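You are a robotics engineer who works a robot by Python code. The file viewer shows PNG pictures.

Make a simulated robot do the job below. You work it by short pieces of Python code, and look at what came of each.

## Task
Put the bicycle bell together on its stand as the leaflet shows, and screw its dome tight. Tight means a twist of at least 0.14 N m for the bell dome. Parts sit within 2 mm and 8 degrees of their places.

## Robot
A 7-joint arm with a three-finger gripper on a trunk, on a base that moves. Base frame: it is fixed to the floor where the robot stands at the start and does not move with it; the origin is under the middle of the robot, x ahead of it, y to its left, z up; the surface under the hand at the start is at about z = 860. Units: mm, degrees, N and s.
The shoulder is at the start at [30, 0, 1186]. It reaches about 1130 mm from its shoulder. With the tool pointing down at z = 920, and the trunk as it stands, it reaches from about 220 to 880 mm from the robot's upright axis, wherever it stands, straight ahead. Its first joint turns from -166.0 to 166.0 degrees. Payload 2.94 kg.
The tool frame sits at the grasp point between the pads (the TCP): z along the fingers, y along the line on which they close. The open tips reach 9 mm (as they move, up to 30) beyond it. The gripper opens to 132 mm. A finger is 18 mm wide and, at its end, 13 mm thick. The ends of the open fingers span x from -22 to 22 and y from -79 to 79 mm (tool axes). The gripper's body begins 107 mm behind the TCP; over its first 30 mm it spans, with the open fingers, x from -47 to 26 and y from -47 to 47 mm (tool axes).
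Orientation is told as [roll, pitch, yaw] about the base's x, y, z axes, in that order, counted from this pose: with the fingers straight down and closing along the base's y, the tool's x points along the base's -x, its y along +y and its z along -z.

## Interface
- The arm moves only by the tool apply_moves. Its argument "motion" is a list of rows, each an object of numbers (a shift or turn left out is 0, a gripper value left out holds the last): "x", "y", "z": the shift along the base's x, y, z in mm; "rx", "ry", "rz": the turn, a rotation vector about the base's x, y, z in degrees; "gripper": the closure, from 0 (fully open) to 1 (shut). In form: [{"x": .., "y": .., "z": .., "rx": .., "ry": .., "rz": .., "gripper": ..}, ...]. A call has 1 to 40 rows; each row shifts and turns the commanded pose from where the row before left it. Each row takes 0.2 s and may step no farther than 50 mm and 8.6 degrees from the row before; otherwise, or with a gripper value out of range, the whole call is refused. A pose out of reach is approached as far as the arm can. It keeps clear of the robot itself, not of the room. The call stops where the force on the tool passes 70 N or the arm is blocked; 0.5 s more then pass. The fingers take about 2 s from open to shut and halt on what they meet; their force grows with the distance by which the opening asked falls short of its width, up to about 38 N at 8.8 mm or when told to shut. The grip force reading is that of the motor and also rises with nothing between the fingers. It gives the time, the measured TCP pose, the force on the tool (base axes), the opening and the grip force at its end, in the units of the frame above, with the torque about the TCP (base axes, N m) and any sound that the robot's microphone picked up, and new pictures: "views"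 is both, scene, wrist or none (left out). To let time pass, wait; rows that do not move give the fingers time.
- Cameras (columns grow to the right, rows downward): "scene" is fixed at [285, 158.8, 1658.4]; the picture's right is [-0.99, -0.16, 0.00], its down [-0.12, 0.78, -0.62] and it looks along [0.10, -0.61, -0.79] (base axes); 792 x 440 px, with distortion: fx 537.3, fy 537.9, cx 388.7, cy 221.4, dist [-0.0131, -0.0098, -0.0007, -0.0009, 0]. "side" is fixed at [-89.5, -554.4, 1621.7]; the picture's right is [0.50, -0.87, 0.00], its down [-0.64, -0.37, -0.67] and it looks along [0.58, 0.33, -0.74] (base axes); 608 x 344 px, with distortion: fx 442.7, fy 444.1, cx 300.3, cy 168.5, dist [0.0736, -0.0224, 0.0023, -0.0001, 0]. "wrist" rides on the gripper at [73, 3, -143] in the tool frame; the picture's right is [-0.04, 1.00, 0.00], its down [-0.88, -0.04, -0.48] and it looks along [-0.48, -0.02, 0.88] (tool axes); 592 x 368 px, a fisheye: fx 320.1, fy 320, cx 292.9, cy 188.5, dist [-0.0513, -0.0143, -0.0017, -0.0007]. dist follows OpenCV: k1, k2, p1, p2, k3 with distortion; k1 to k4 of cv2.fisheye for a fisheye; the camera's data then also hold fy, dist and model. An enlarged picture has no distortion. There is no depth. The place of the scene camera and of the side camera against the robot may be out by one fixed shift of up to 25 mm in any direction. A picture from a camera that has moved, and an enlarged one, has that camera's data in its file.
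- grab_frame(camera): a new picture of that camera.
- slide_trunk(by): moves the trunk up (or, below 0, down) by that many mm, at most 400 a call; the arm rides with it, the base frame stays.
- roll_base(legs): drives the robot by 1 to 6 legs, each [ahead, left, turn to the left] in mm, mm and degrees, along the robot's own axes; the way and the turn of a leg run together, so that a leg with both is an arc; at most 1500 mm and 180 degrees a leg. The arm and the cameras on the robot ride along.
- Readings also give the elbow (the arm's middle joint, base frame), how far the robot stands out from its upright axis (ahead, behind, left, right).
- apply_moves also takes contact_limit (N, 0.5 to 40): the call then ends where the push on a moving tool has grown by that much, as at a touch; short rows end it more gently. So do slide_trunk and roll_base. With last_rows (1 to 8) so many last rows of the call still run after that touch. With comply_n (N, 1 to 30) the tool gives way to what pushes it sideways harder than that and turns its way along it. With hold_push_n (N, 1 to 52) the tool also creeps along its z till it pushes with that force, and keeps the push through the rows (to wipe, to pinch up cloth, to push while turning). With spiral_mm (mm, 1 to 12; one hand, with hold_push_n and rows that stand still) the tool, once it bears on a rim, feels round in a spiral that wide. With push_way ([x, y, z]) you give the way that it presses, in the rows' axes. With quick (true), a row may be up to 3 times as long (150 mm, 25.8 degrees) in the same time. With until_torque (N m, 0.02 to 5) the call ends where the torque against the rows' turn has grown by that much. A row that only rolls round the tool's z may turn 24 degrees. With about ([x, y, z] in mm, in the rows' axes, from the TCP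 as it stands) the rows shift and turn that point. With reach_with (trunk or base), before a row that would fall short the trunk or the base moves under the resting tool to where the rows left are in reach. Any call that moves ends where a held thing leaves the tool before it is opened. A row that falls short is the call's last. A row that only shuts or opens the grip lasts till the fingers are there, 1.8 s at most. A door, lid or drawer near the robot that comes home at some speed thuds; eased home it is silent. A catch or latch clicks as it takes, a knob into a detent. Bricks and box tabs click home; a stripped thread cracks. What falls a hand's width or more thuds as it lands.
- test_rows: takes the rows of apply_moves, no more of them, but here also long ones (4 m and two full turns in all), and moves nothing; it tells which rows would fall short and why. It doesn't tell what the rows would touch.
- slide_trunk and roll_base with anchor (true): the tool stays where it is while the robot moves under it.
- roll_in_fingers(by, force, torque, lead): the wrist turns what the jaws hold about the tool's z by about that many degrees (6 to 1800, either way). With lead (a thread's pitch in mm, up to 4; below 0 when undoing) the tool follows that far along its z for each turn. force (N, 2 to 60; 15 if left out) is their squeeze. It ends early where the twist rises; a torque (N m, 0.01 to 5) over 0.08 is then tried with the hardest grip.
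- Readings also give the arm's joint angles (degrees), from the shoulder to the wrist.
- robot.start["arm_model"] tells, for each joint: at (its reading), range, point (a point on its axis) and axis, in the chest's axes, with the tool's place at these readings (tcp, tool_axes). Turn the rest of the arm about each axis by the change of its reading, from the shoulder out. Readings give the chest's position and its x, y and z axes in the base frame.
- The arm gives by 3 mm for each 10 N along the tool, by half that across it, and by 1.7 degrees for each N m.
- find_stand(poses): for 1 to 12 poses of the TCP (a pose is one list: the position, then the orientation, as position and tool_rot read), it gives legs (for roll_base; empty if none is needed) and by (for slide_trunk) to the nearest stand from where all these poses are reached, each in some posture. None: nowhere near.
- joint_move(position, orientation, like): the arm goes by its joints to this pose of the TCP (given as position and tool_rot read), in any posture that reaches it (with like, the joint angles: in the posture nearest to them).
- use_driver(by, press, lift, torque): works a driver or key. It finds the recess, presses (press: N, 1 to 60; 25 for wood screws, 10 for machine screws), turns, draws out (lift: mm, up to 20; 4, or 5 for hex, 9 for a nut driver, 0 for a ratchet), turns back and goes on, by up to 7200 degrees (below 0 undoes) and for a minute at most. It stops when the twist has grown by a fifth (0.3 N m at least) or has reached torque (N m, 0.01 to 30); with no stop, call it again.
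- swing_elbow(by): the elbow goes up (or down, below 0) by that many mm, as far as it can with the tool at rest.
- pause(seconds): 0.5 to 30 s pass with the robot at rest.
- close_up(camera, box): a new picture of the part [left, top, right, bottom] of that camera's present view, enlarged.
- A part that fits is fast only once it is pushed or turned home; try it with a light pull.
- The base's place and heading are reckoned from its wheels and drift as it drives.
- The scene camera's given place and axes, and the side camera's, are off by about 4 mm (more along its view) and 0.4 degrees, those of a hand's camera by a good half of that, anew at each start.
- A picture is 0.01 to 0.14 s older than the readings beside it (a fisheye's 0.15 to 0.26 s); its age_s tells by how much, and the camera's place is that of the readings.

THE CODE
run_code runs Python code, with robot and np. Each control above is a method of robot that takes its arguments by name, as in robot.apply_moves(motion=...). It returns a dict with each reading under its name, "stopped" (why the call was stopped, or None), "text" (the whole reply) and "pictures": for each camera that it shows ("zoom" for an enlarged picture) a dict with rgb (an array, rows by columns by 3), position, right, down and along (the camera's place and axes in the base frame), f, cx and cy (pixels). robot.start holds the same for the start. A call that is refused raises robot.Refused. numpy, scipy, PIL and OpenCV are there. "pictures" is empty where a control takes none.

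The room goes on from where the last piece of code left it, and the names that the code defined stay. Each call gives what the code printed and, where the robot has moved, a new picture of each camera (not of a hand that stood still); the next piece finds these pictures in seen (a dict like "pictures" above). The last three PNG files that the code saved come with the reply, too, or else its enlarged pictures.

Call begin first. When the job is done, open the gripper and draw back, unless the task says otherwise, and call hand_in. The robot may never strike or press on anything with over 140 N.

Request:
begin()

```text
The code runs in /workdir/runs/start0.
t: 0.0
position: [368.3, -336.9, 1207.9]
tool_rot: [0.0, 0.2, 0.0]
wrist_force: [-0.1, -0.1, 0.3]
ft_torque: [-0.02, 0.01, 0.0]
grip_width: 131.7
finger_force: 0.1
joint angles: [45.1, -0.3, 11.8, 104.3, 0.1, 64.2, -45.1]
elbow: [91.7, -59.6, 1619.9]
trunk travel left (down, up): [-250.0, 290.0]
robot x, y, heading: [-1.2, -1.0, -0.1]
stands out: [430.0, 270.0, 270.0, 425.0]
chest position: [2.9, -0.9, 1185.5]
chest axes: [[1.0, 0.0, -0.0026], [0.0, 1.0, 0.0011], [0.0026, -0.0011, 1.0]]
at 0 s; pictures: scene, wrist, side
```

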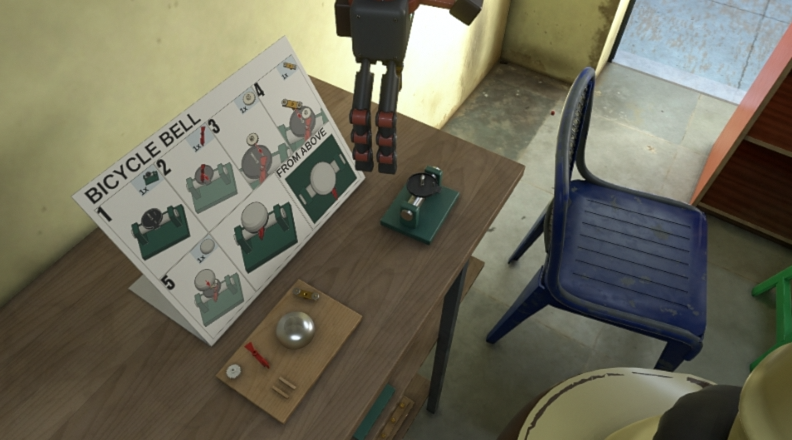

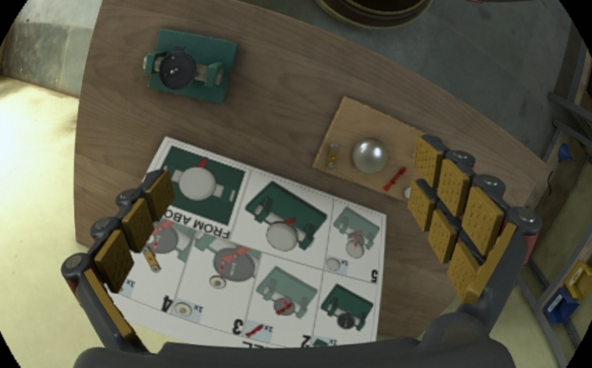

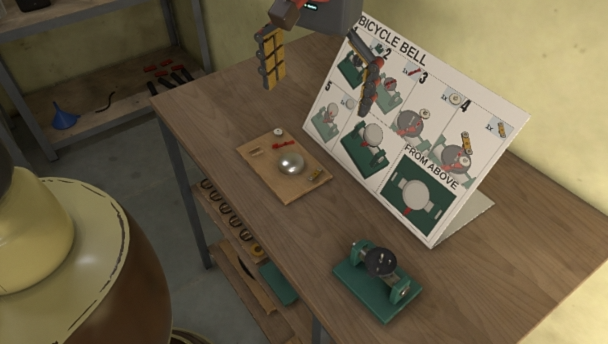

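```python
from PIL import Image
import cv2, json
print(robot.start.keys())
print(robot.start['arm_model'])
def save(p,name,scale=1):
    im=Image.fromarray(np.asarray(p['rgb'] if isinstance(p,dict) else p).astype(np.uint8))
    if scale!=1: im=im.resize((int(im.width*scale),int(im.height*scale)),Image.LANCZOS)
    im.save(name)
def zoom(cam,box,name):
    r=robot.close_up(camera=cam,box=box)
    p=r['pictures']['zoom']; save(p,name); return p
z=zoom('scene',[70,30,370,350],'a.png'); print({k:v for k,v in z.items() if k!='rgb'}, z['rgb'].shape)
z=zoom('side',[300,10,540,250],'b.png')
z=zoom('wrist',[100,120,400,368],'c.png')
```

```text
dict_keys(['stopped', 'text', 't', 'position', 'tool_rot', 'wrist_force', 'ft_torque', 'grip_width', 'finger_force', 'joint angles', 'elbow', 'trunk travel left (down, up)', 'robot x, y, heading', 'stands out', 'chest position', 'chest axes', 'pictures', 'arm_model'])
{'at': [45.1, -0.34, 11.78, 104.3, 0.06, 64.19, -45.12], 'range': [[-164.0, 164.0], [-84.0, 118.0], [-26.0, 95.0], [2.0, 147.0], [-164.0, 164.0], [-115.0, 115.0], [-172.0, 172.0]], 'point': [[27.4, 1.1, -176.9], [27.0, 1.3, 1.1], [25.5, 2.5, 224.7], [85.0, -57.5, 435.9], [181.8, -154.6, 416.3], [360.6, -333.8, 295.0], [360.9, -333.9, 225.0]], 'axis': [[0.0026, -0.0011, -1.0], [0.7083, 0.7059, 0.001], [0.7083, 0.7059, 0.001], [0.7083, 0.7059, 0.001], [0.6369, -0.6385, -0.432], [0.7086, 0.7056, 0.002], [0.0041, -0.0013, -1.0]], 'slides': [False, False, False, False, False, False, False], 'tcp': [361.7, -334.2, 27.0], 'tool_axes': [[-1.0, 0.0, -0.0041], [0.0, 1.0, -0.0013], [0.0041, -0.0013, -1.0]]}
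{'position': array([ 285. ,  158.8, 1658.4]), 'right': array([-0.9879, -0.1551,  0.    ]), 'down': array([-0.1219,  0.7762, -0.6186]), 'along': array([ 0.096 , -0.6111, -0.7857]), 'f': 735.9, 'cx': 565.2, 'cy': 263.4, 'age_s': 0.058} (441, 792, 3)
at 0 s; pictures: a.png, b.png, c.png
```

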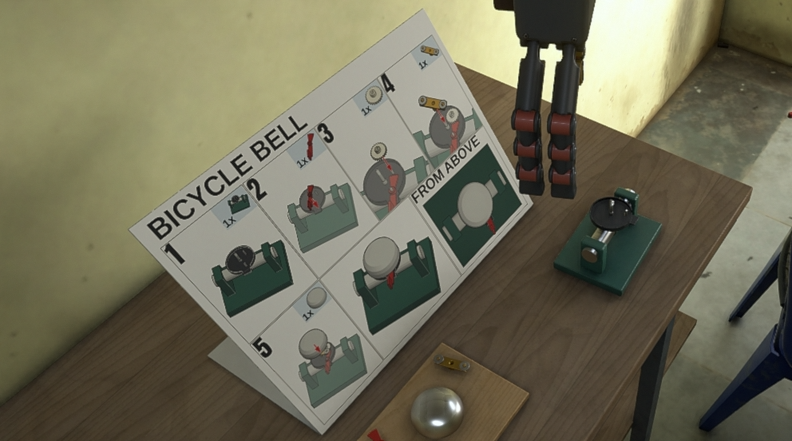

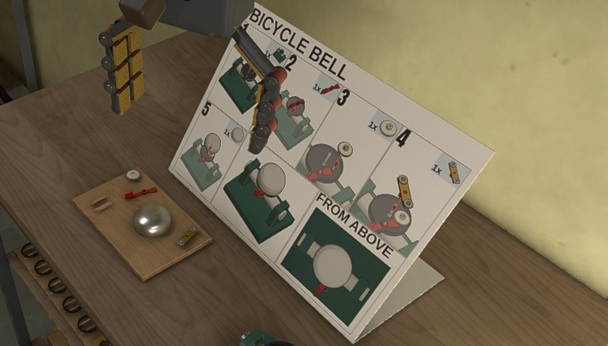

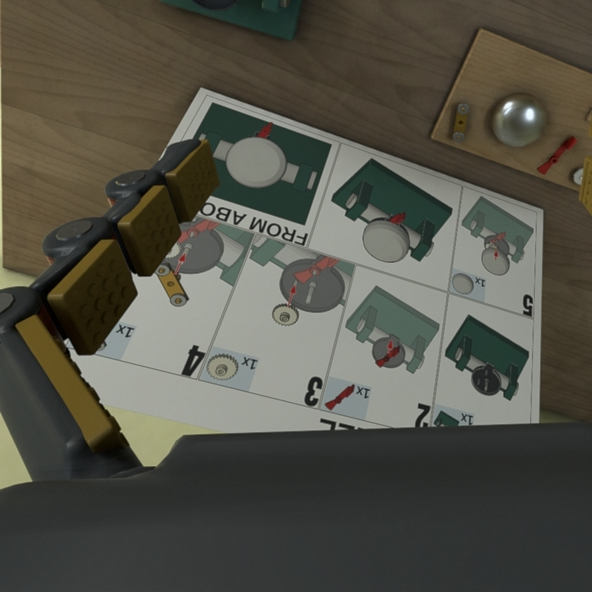

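```python
def zr(cam,box,name,rot=0):
    r=robot.close_up(camera=cam,box=box)
    p=r['pictures']['zoom']; im=np.rot90(p['rgb'],rot); save(im,name,1.5); return p
zr('wrist',[240,255,325,340],'a.png',2)
zr('wrist',[170,230,270,330],'b.png',2)
zr('scene',[255,50,335,150],'c.png',0)
```

```text
at 0 s; pictures: a.png, b.png, c.png
```

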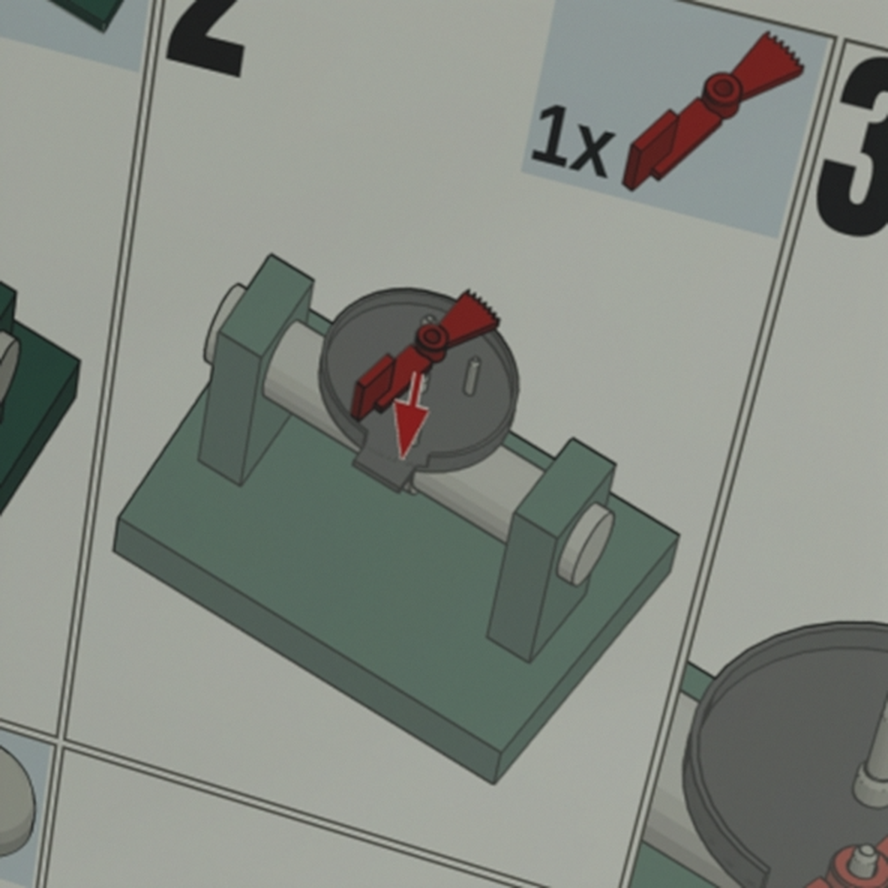

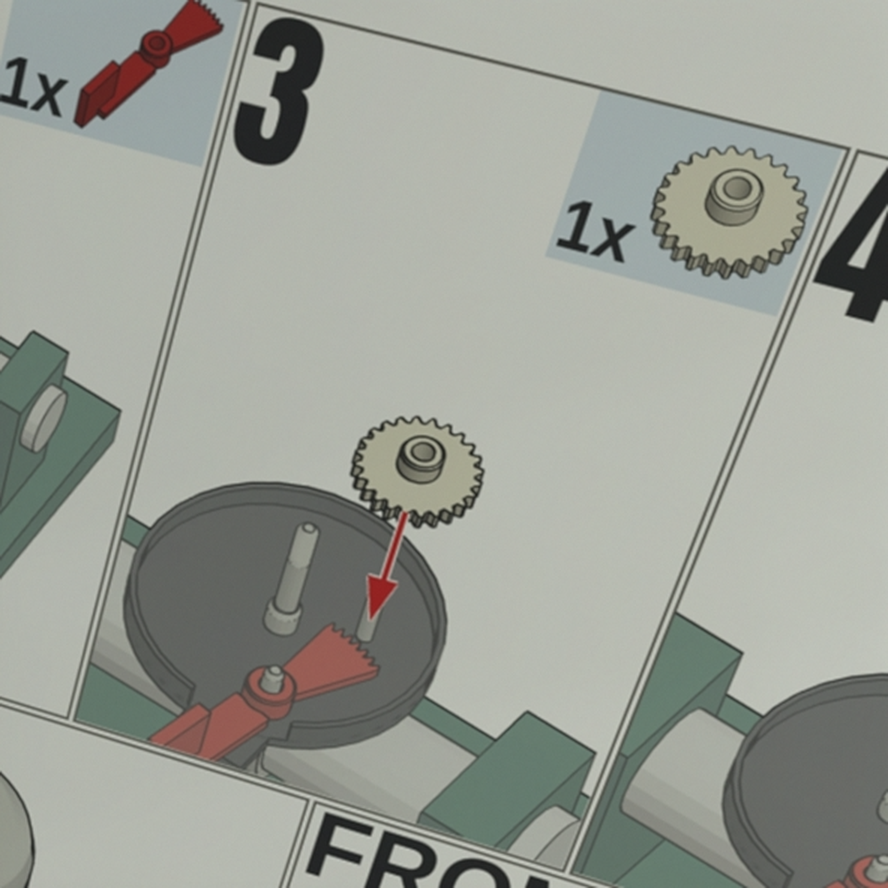

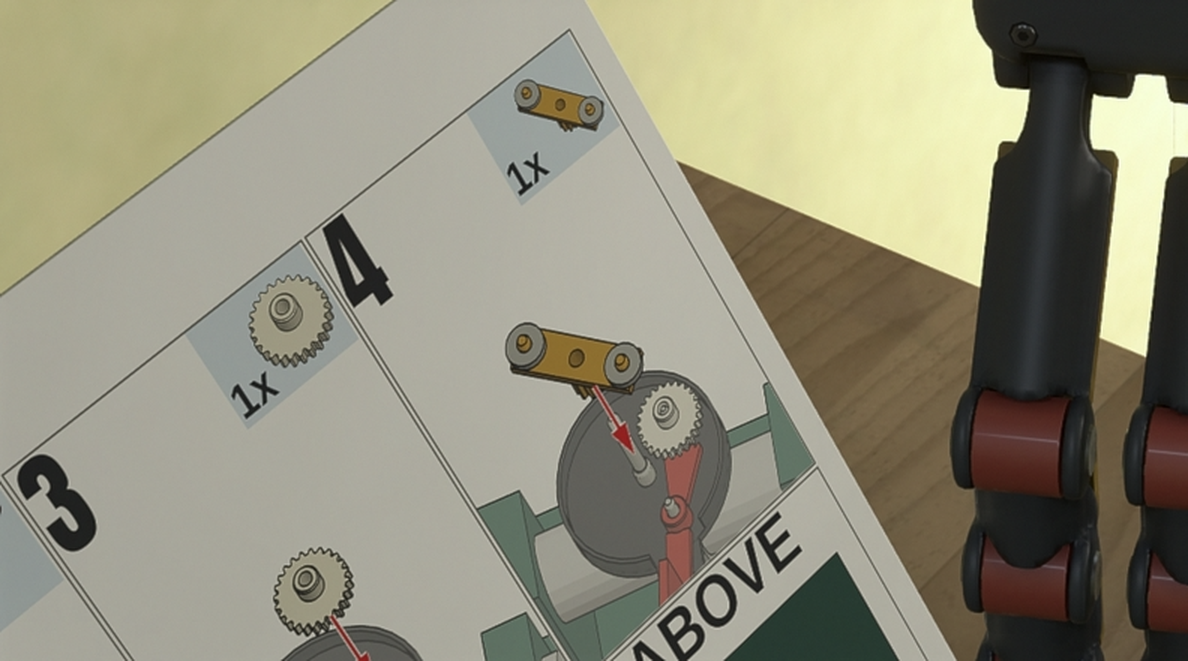

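```python
zr('wrist',[140,20,240,120],'a.png',0)
zr('wrist',[310,90,430,210],'b.png',0)
zr('scene',[210,275,370,425],'c.png',0)
```

```text
at 0 s; pictures: a.png, b.png, c.png
```

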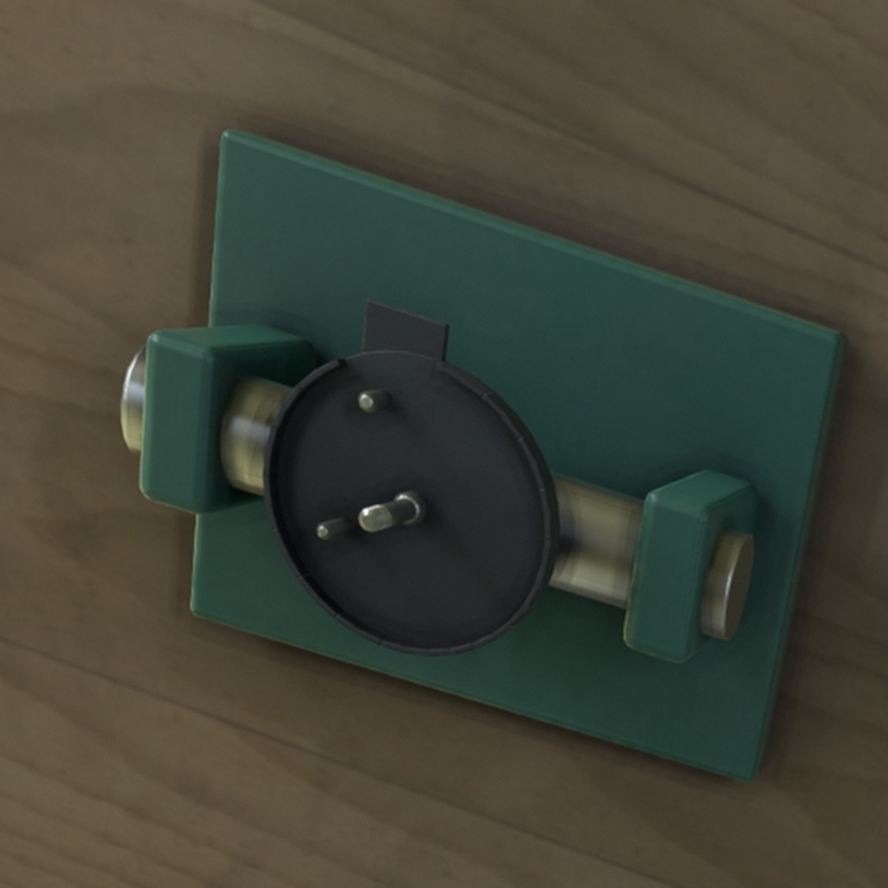

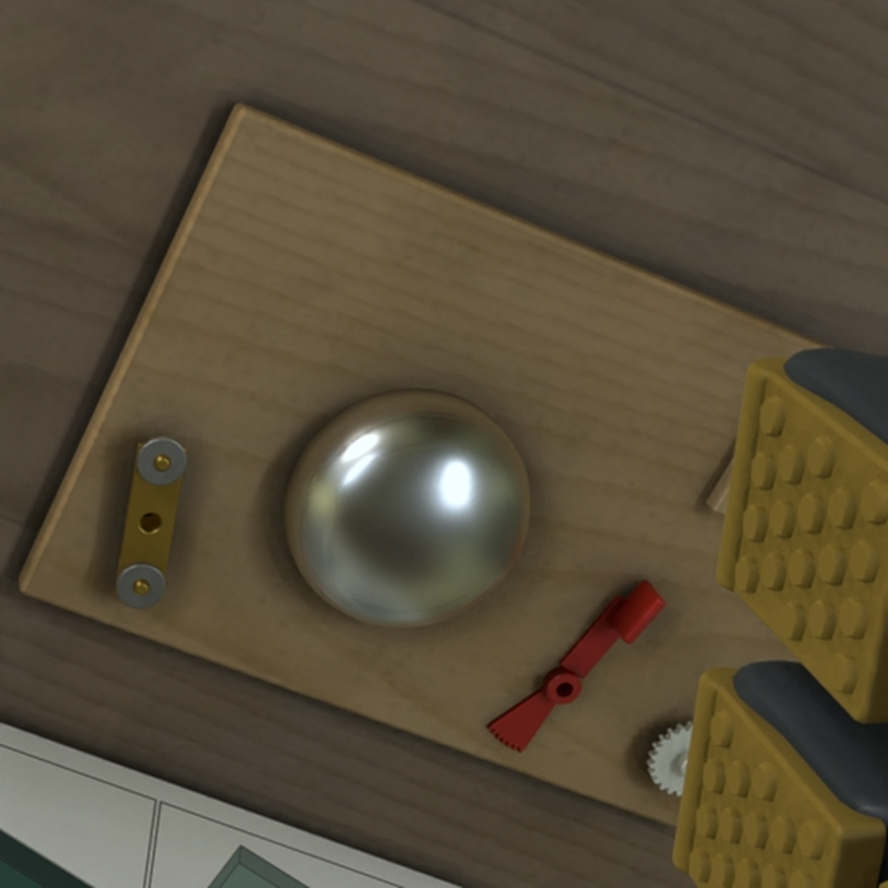

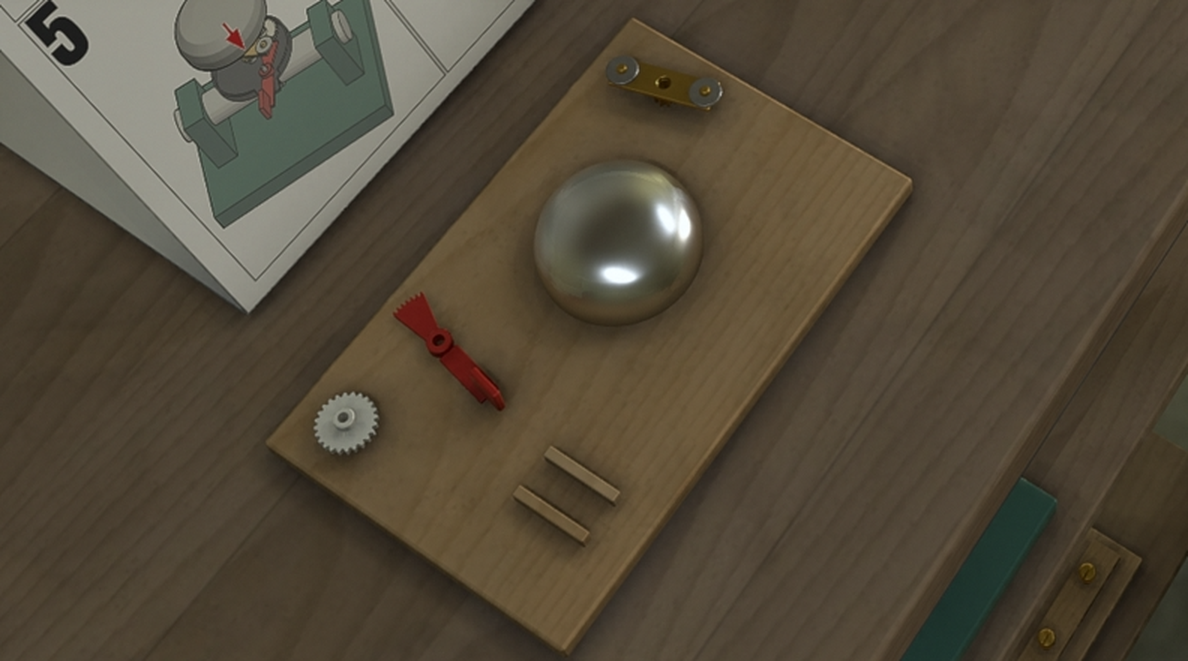

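```python
zr('wrist',[160,140,250,230],'a.png',2)
zr('wrist',[240,175,335,265],'b.png',2)
zr('wrist',[320,200,395,280],'c.png',2)
```

```text
at 0 s; pictures: a.png, b.png, c.png
```

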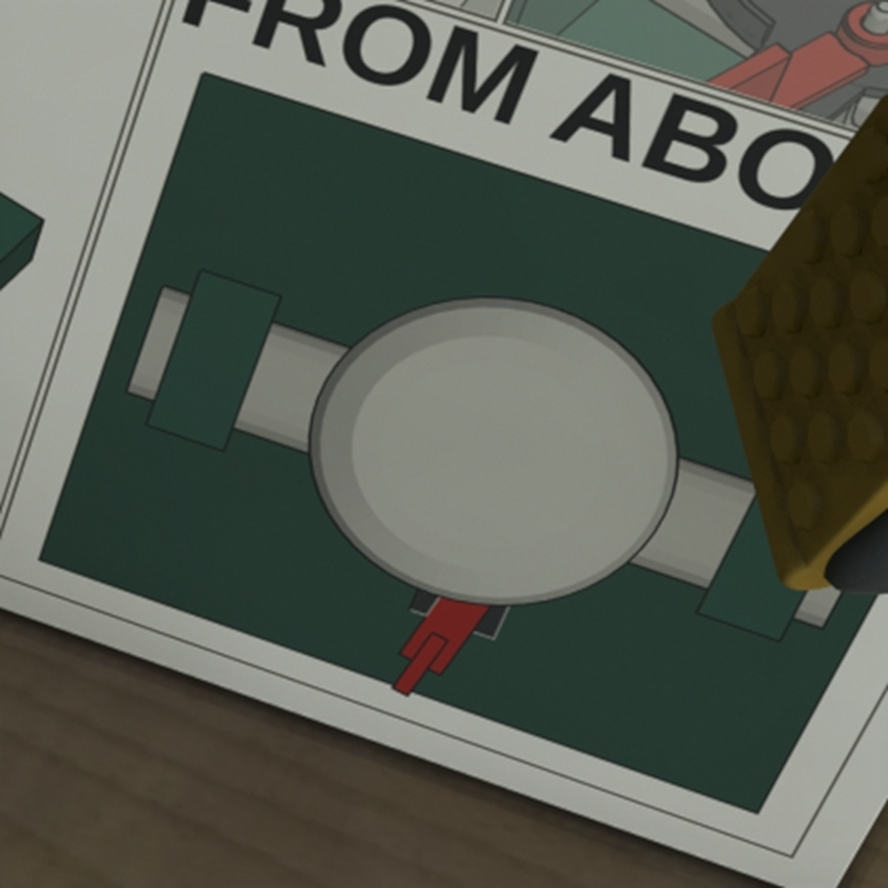

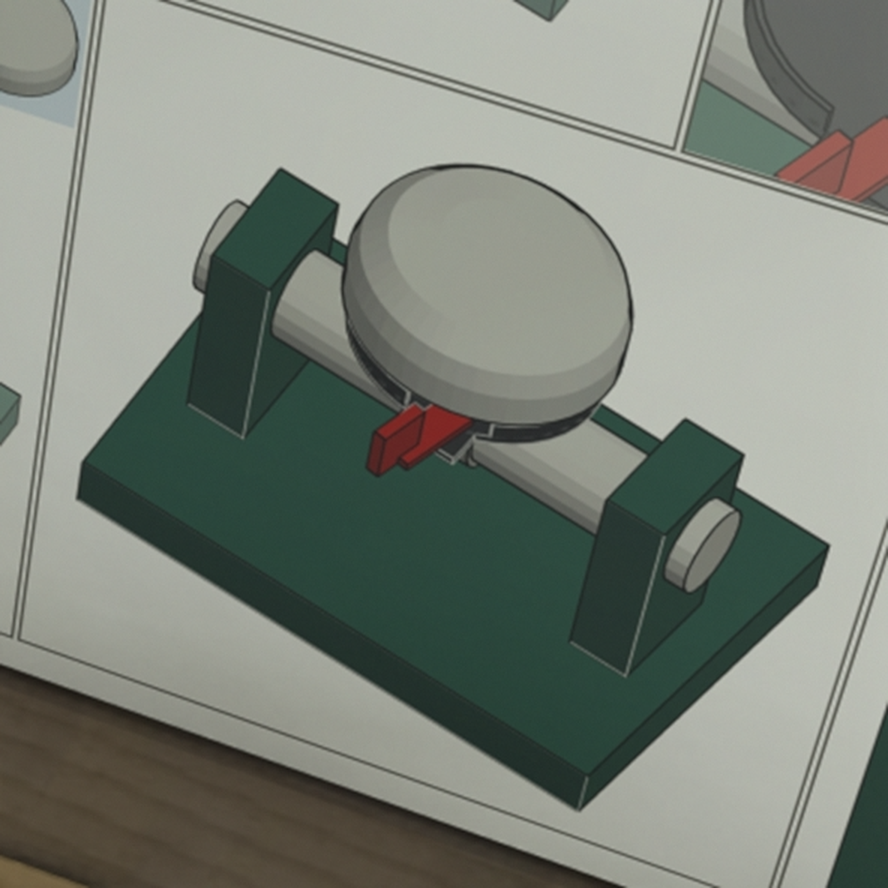

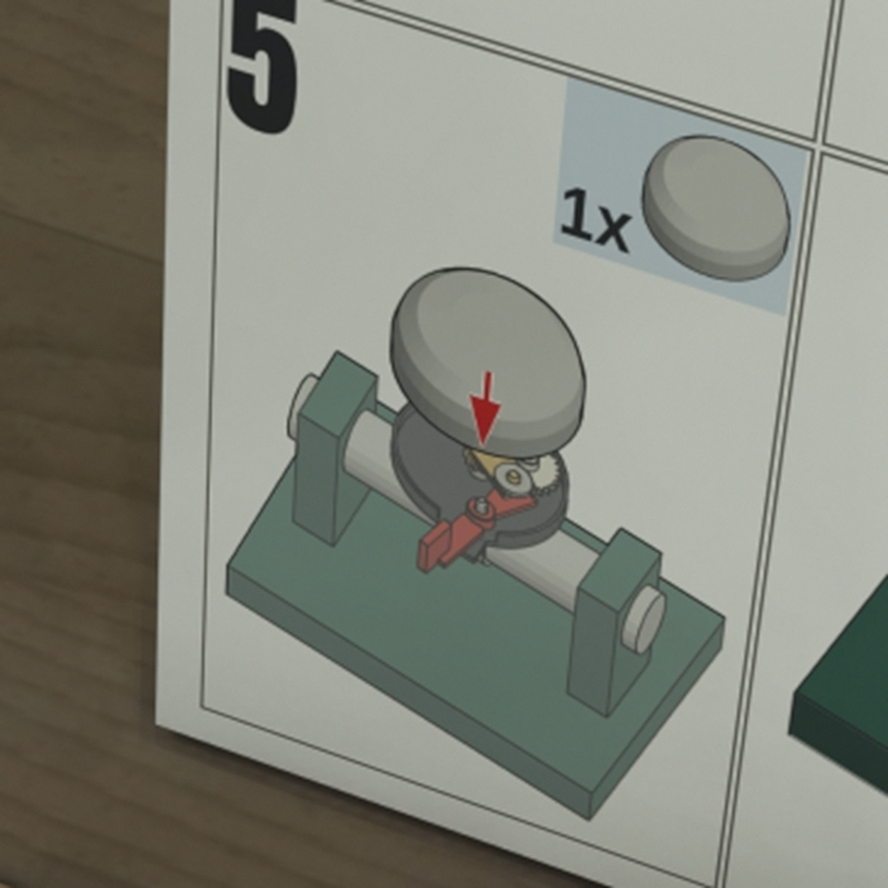

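```python
zr('side',[420,115,510,190],'a.png',0)
zr('side',[330,230,430,325],'b.png',0)
zr('scene',[375,160,470,245],'c.png',0)
```

```text
at 0 s; pictures: a.png, b.png, c.png
```

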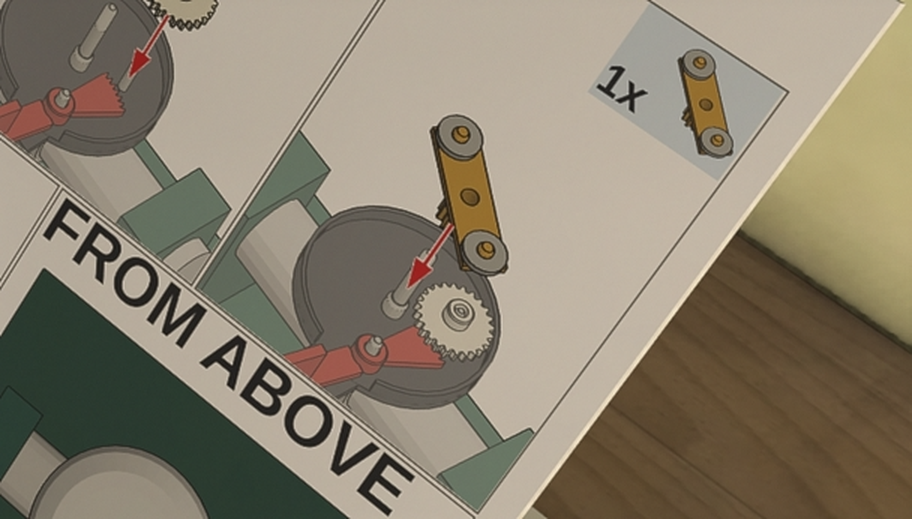

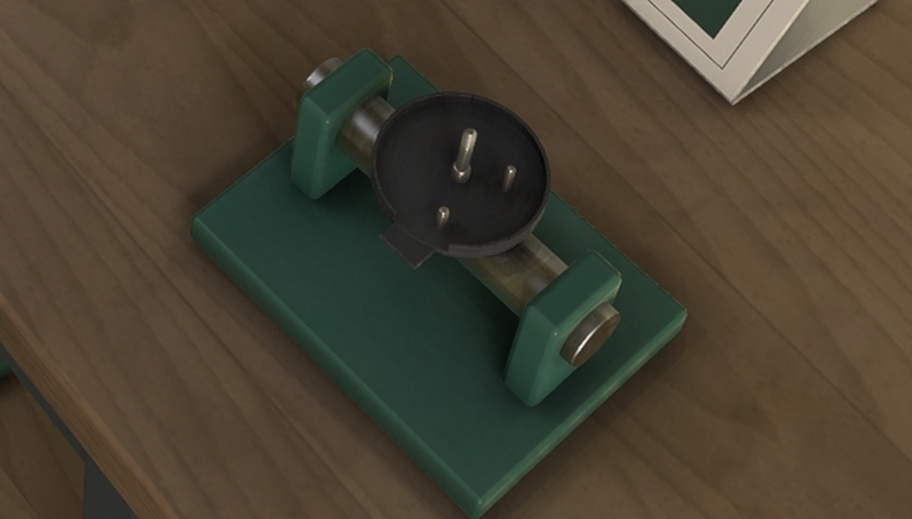

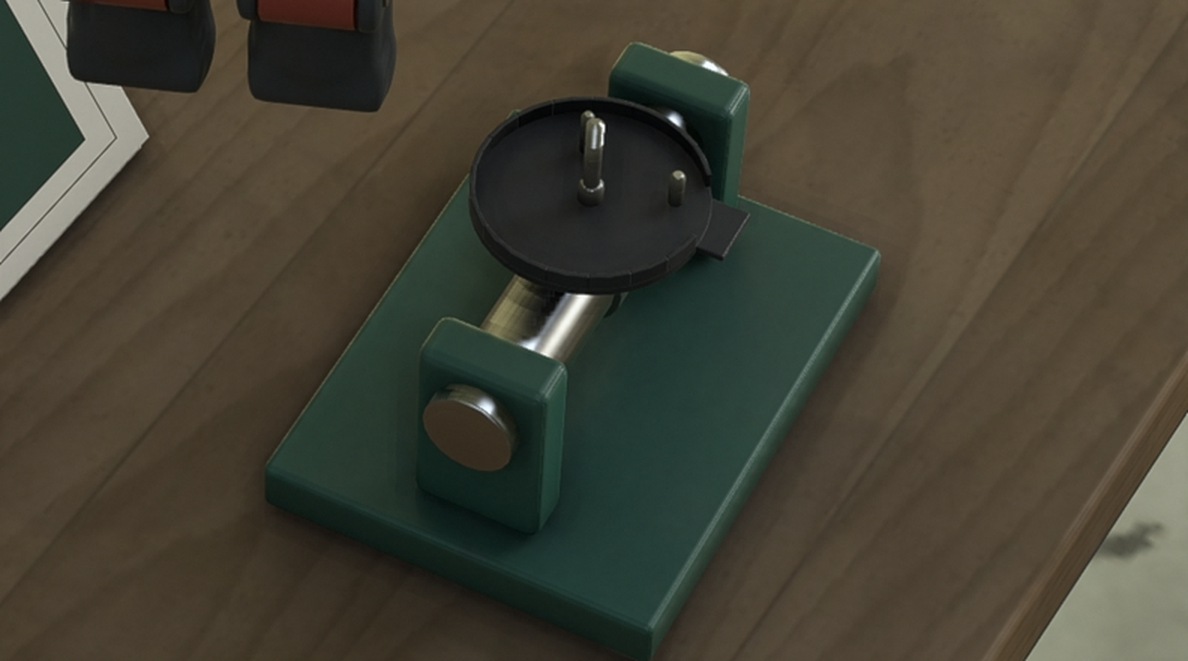

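```python
from scipy.spatial.transform import Rotation as Rot
from scipy.optimize import least_squares
np.set_printoptions(precision=2,suppress=True,linewidth=150)
R0=np.diag([-1.,1,-1])
def Rof(rpy): return Rot.from_euler('xyz',rpy,degrees=True).as_matrix()@R0
def ray(p,u,v):
    x=(u-p['cx'])/p['f']; y=(v-p['cy'])/p.get('fy',p['f'])
    if 'dist' in p:
        K=np.eye(3)
        pt=np.array([[[x,y]]],float)
        if 'fish' in str(p.get('model','')):
            x,y=cv2.fisheye.undistortPoints(pt,K,np.array(p['dist'],float))[0,0]
        else:
            x,y=cv2.undistortPoints(pt,K,np.array(p['dist'],float))[0,0]
    d=np.array(p['right'])*x+np.array(p['down'])*y+np.array(p['along'])
    return np.array(p['position'],float),d/np.linalg.norm(d)
def proj(p,P):
    P=np.atleast_2d(P).astype(float)-np.array(p['position'])
    c=np.stack([P@np.array(p['right']),P@np.array(p['down']),P@np.array(p['along'])],1)
    x=c[:,0]/c[:,2]; y=c[:,1]/c[:,2]
    if 'dist' in p:
        if 'fish' in str(p.get('model','')):
            q=cv2.fisheye.distortPoints(np.stack([x,y],1)[None],np.eye(3),np.array(p['dist'],float))[0]
        else:
            q=cv2.projectPoints(c,np.zeros(3),np.zeros(3),np.eye(3),np.array(p['dist'],float))[0][:,0]
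        x,y=q[:,0],q[:,1]
    return np.stack([x*p['f']+p['cx'],y*p.get('fy',p['f'])+p['cy']],1)
def onz(p,u,v,z):
    o,d=ray(p,u,v); return o+d*(z-o[2])/d[2]
def tri(rays):
    A=np.zeros((3,3));b=np.zeros(3)
    for o,d in rays:
        M=np.eye(3)-np.outer(d,d);A+=M;b+=M@o
    P=np.linalg.solve(A,b)
    return P,np.array([np.linalg.norm((np.eye(3)-np.outer(d,d))@(P-o)) for o,d in rays])
S=robot.start['pictures']
for k in S: print(k,{a:b for a,b in S[k].items() if a!='rgb'})
print('post',tri([ray(S['scene'],423,177),ray(S['wrist'],176,71),ray(S['side'],381,254)]))
print('dome',tri([ray(S['scene'],295,329),ray(S['wrist'],370,155),ray(S['side'],291,162)]))
print('gear',tri([ray(S['scene'],233,371),ray(S['side'],279,132)]))
print('striker',tri([ray(S['scene'],307,293),ray(S['wrist'],333,155),ray(S['side'],317,176)]))
print('leaf TL',tri([ray(S['scene'],73,194),ray(S['side'],358,7)]))
print('leaf TR',tri([ray(S['scene'],286,36),ray(S['side'],531,114)]))
print('leaf BL',tri([ray(S['scene'],211,346),ray(S['wrist'],386,215),ray(S['side'],302,129)]))
print('leaf BR',tri([ray(S['scene'],366,178),ray(S['wrist'],166,137),ray(S['side'],432,249)]))
```

```text
scene {'position': array([ 285. ,  158.8, 1658.4]), 'right': array([-0.99, -0.16,  0.  ]), 'down': array([-0.12,  0.78, -0.62]), 'along': array([ 0.1 , -0.61, -0.79]), 'f': 537.3, 'cx': 388.7, 'cy': 221.4, 'fy': 537.9, 'dist': array([-0.01, -0.01, -0.  , -0.  ,  0.  ]), 'model': 'radial', 'age_s': 0.058}
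wrist {'position': array([ 294.8, -333.6, 1350.5]), 'right': array([0.04, 1.  , 0.  ]), 'down': array([ 0.88, -0.04,  0.47]), 'along': array([ 0.47, -0.02, -0.88]), 'f': 320.1, 'cx': 292.9, 'cy': 188.5, 'fy': 320.0, 'dist': array([-0.05, -0.01, -0.  , -0.  ]), 'model': 'fisheye', 'age_s': 0.255}
side {'position': array([ -89.5, -554.4, 1621.7]), 'right': array([ 0.5 , -0.87,  0.  ]), 'down': array([-0.64, -0.37, -0.67]), 'along': array([ 0.58,  0.33, -0.74]), 'f': 442.7, 'cx': 300.3, 'cy': 168.5, 'fy': 444.1, 'dist': array([ 0.07, -0.02,  0.  , -0.  ,  0.  ]), 'model': 'radial', 'age_s': 0.09}
post (array([ 324.53, -477.82,  972.75]), array([2.09, 3.21, 4.66]))
dome (array([ 490.51, -207.05,  887.46]), array([ 2.78, 11.38,  9.44]))
gear (array([ 564.38, -121.67,  887.87]), array([1.15, 1.15]))
striker (array([ 487.69, -272.56,  886.05]), array([2.05, 6.01, 5.6 ]))
leaf TL (array([ 746.71, -218.26, 1147.6 ]), array([1.82, 1.82]))
leaf TR (array([ 577.52, -603.45, 1142.42]), array([2.39, 2.39]))
leaf BL (array([ 618.27, -164.05,  868.85]), array([2.23, 9.76, 9.28]))
leaf BR (array([ 440.46, -546.48,  880.36]), array([0.57, 2.61, 3.05]))
at 0 s; pictures: none, as the robot has not moved
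```

```python
st={'r':robot.start,'g':0.0}
def upd(r):
    st['r']=r
    return r
def pose():
    r=st['r']; return np.array(r['position'],float),Rof(r['tool_rot'])
def brief(r=None):
    r=r or st['r']
    print('t',r['t'],'pos',r['position'],'rot',r['tool_rot'],'F',r['wrist_force'],'T',r['ft_torque'],'w',r['grip_width'],'ff',r['finger_force'],'stop',r['stopped'])
def rows_to(dp,drv,step=25,rstep=6,g=None):
    n=int(max(1,np.ceil(np.linalg.norm(dp)/step),np.ceil(np.linalg.norm(drv)/rstep)))
    rows=[]
    for i in range(n):
        d=dict(zip(['x','y','z','rx','ry','rz'],[float(a)/n for a in list(dp)+list(drv)]))
        if g is not None: d['gripper']=g
        rows.append(d)
    return rows
def mv(dp=(0,0,0),drv=(0,0,0),step=25,rstep=6,g=None,hold=0,**kw):
    rows=rows_to(np.array(dp,float),np.array(drv,float),step,rstep,g)+[{'x':0}]*hold
    for i in range(0,len(rows),40):
        r=upd(robot.apply_moves(motion=rows[i:i+40],**kw))
        if r['stopped']: print('STOP',r['stopped']); break
    return r
def goto(p,rpy=None,step=25,rstep=6,g=None,**kw):
    P,R=pose()
    drv=np.zeros(3) if rpy is None else Rot.from_matrix(Rof(rpy)@R.T).as_rotvec(degrees=True)
    return mv(np.array(p,float)-P,drv,step,rstep,g,**kw)
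def grip(g):
    st['g']=g
    return upd(robot.apply_moves(motion=[{'gripper':g}]))
r=goto([326,-478,1080],[0,0,-25]); print(r['text'])
```

```text
t: 2.9
position: [325.0, -477.1, 1082.2]
tool_rot: [-0.2, -0.1, -25.0]
wrist_force: [-0.4, 0.0, 0.1]
ft_torque: [0.01, -0.02, -0.03]
grip_width: 131.7
finger_force: 0.1
joint angles: [58.3, 13.9, 17.0, 97.0, -0.2, 51.8, -33.1]
elbow: [135.3, -173.4, 1576.0]
joints allow a turn about the tool's z of: [200.0, -140.0]
trunk travel left (down, up): [-250.0, 290.0]
robot x, y, heading: [-1.2, -1.0, -0.1]
stands out: [388.0, 270.0, 270.0, 559.0]
chest position: [3.5, -3.9, 1186.2]
chest axes: [[1.0, 0.0, -0.0025], [0.0, 1.0, 0.0024], [0.0025, -0.0024, 1.0]]
at 3 s; pictures: scene, wrist, side
```

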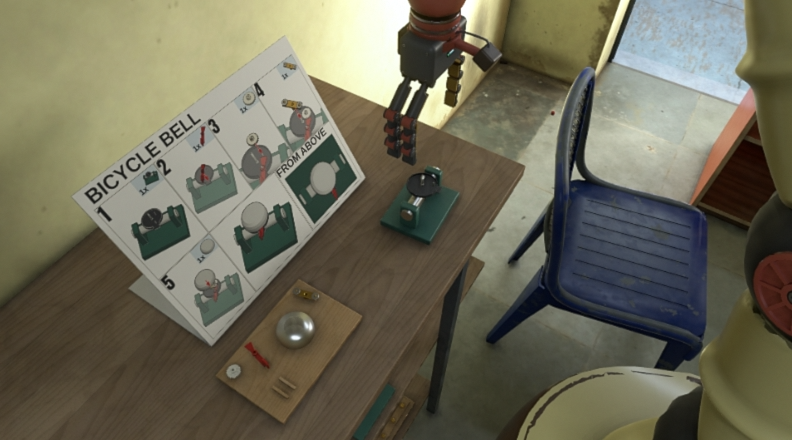

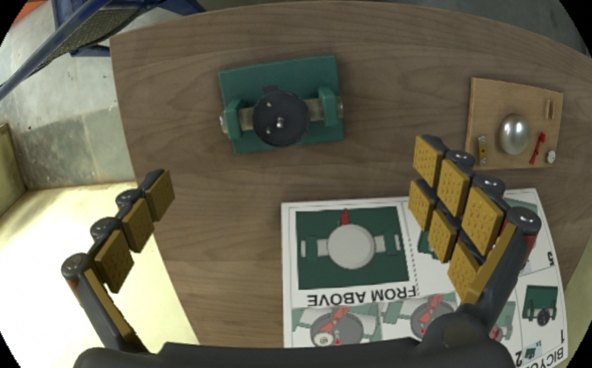

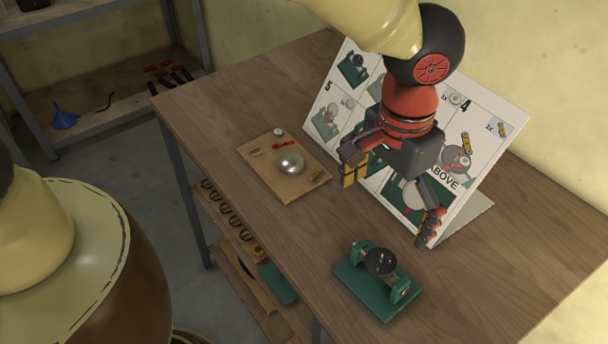

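```python
DB={}
def look(cam,P,half,name=None,key=None,scale=1.5):
    f=robot.grab_frame(camera=cam)['pictures'][cam]
    u,v=proj(f,P)[0]
    H,W=f['rgb'].shape[:2]
    u=min(max(u,half),W-half); v=min(max(v,half),H-half)
    r=robot.close_up(camera=cam,box=[int(round(u-half)),int(round(v-half)),int(round(u+half)),int(round(v+half))])
    p=r['pictures']['zoom']; p['tcp']=pose(); p['cam']=cam
    if name: save(p,name,scale)
    if key: DB[key]=p
    return p
p=look('wrist',[325,-478,955],45,'a.png','s0'); print({k:v for k,v in p.items() if k!='rgb'})
pl=zr('wrist',[285,195,425,335],'b.png',2); DB['leafabove']=pl
r=robot.grab_frame(camera='wrist'); print(r.keys()); print(r['text']); print(repr(r['pictures']['wrist']['position'].tolist()), r['pictures']['wrist']['right'].tolist())
```

```text
{'position': array([ 260.5, -441.9, 1224.9]), 'right': array([ 0.46,  0.89, -0.  ]), 'down': array([ 0.78, -0.41,  0.48]), 'along': array([ 0.42, -0.22, -0.88]), 'f': 1940.0, 'cx': 308.0, 'cy': 759.1, 'age_s': 0.239, 'tcp': (array([ 325. , -477.1, 1082.2]), array([[-0.91,  0.42,  0.  ],
       [ 0.42,  0.91, -0.  ],
       [-0.  , -0.  , -1.  ]])), 'cam': 'wrist'}
dict_keys(['stopped', 'text', 'taken', 'pictures'])
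taken
[260.5, -441.9, 1224.9] [0.4625, 0.8867, -0.0024]
at 3 s; pictures: a.png, b.png
```

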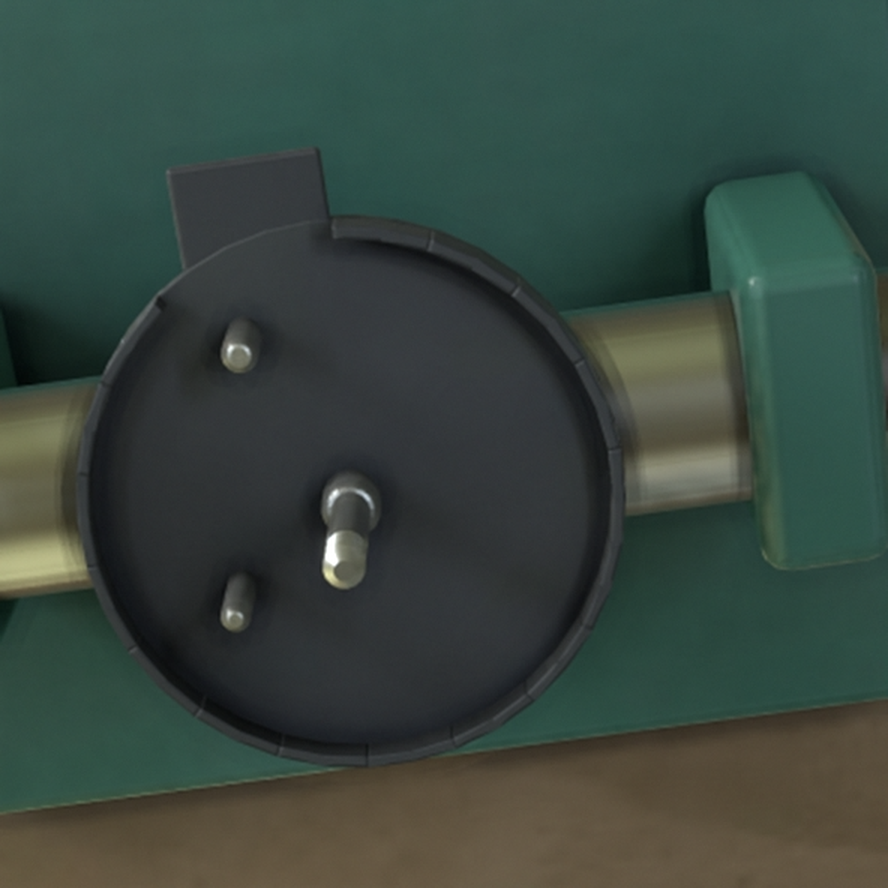

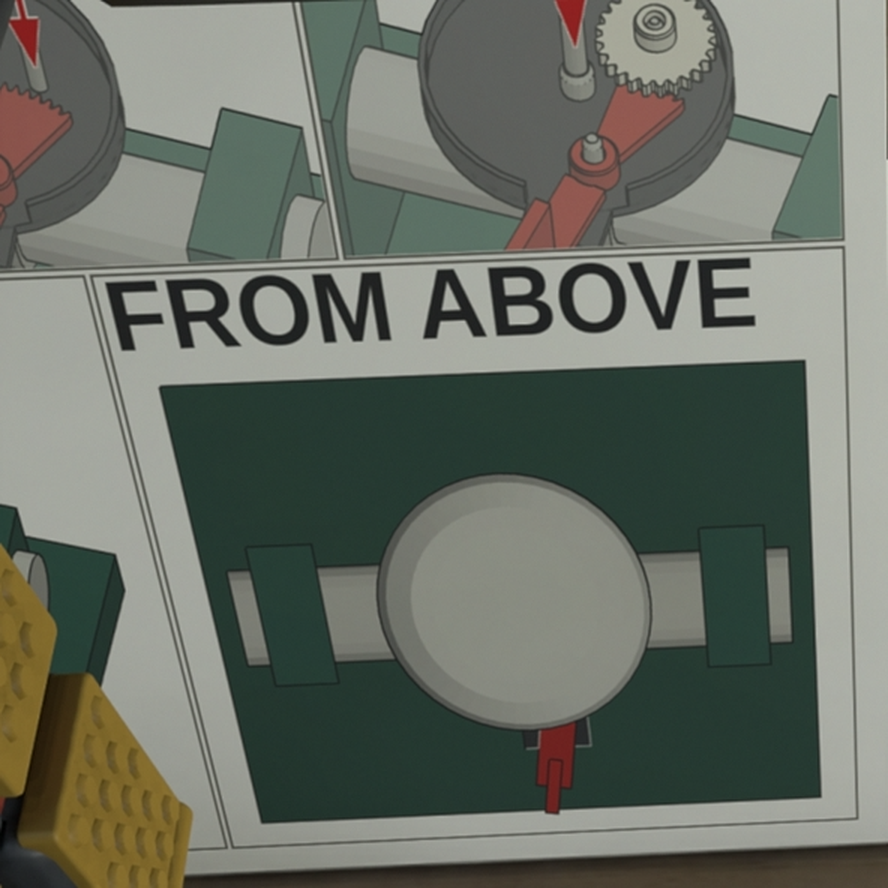

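```python
C=np.array([325,-478,958.])
for i,(yaw,z) in enumerate([(-25,1010),(-95,1010),(45,1010)]):
    r=goto([325,-478,z],[0,0,yaw],rstep=8); mv(hold=2); brief()
    look('wrist',C,55,'abc'[i]+'.png','s%d'%(i+1))
```

```text
t 5.1 pos [324.8, -478.3, 1007.9] rot [0.2, -0.2, -25.0] F [0.3, -0.4, 0.9] T [-0.01, -0.04, 0.04] w 131.7 ff 0.0 stop None
t 8.1 pos [324.9, -478.1, 1012.0] rot [-0.1, 0.2, -94.9] F [-0.3, -0.4, -0.4] T [-0.04, 0.03, -0.01] w 131.7 ff 0.0 stop None
t 12.8 pos [323.2, -477.7, 1010.2] rot [0.4, -0.2, 45.0] F [-0.5, 0.5, -0.8] T [-0.01, -0.03, 0.04] w 131.7 ff 0.0 stop None
at 13 s; pictures: scene, wrist, side, a.png, b.png, c.png
```

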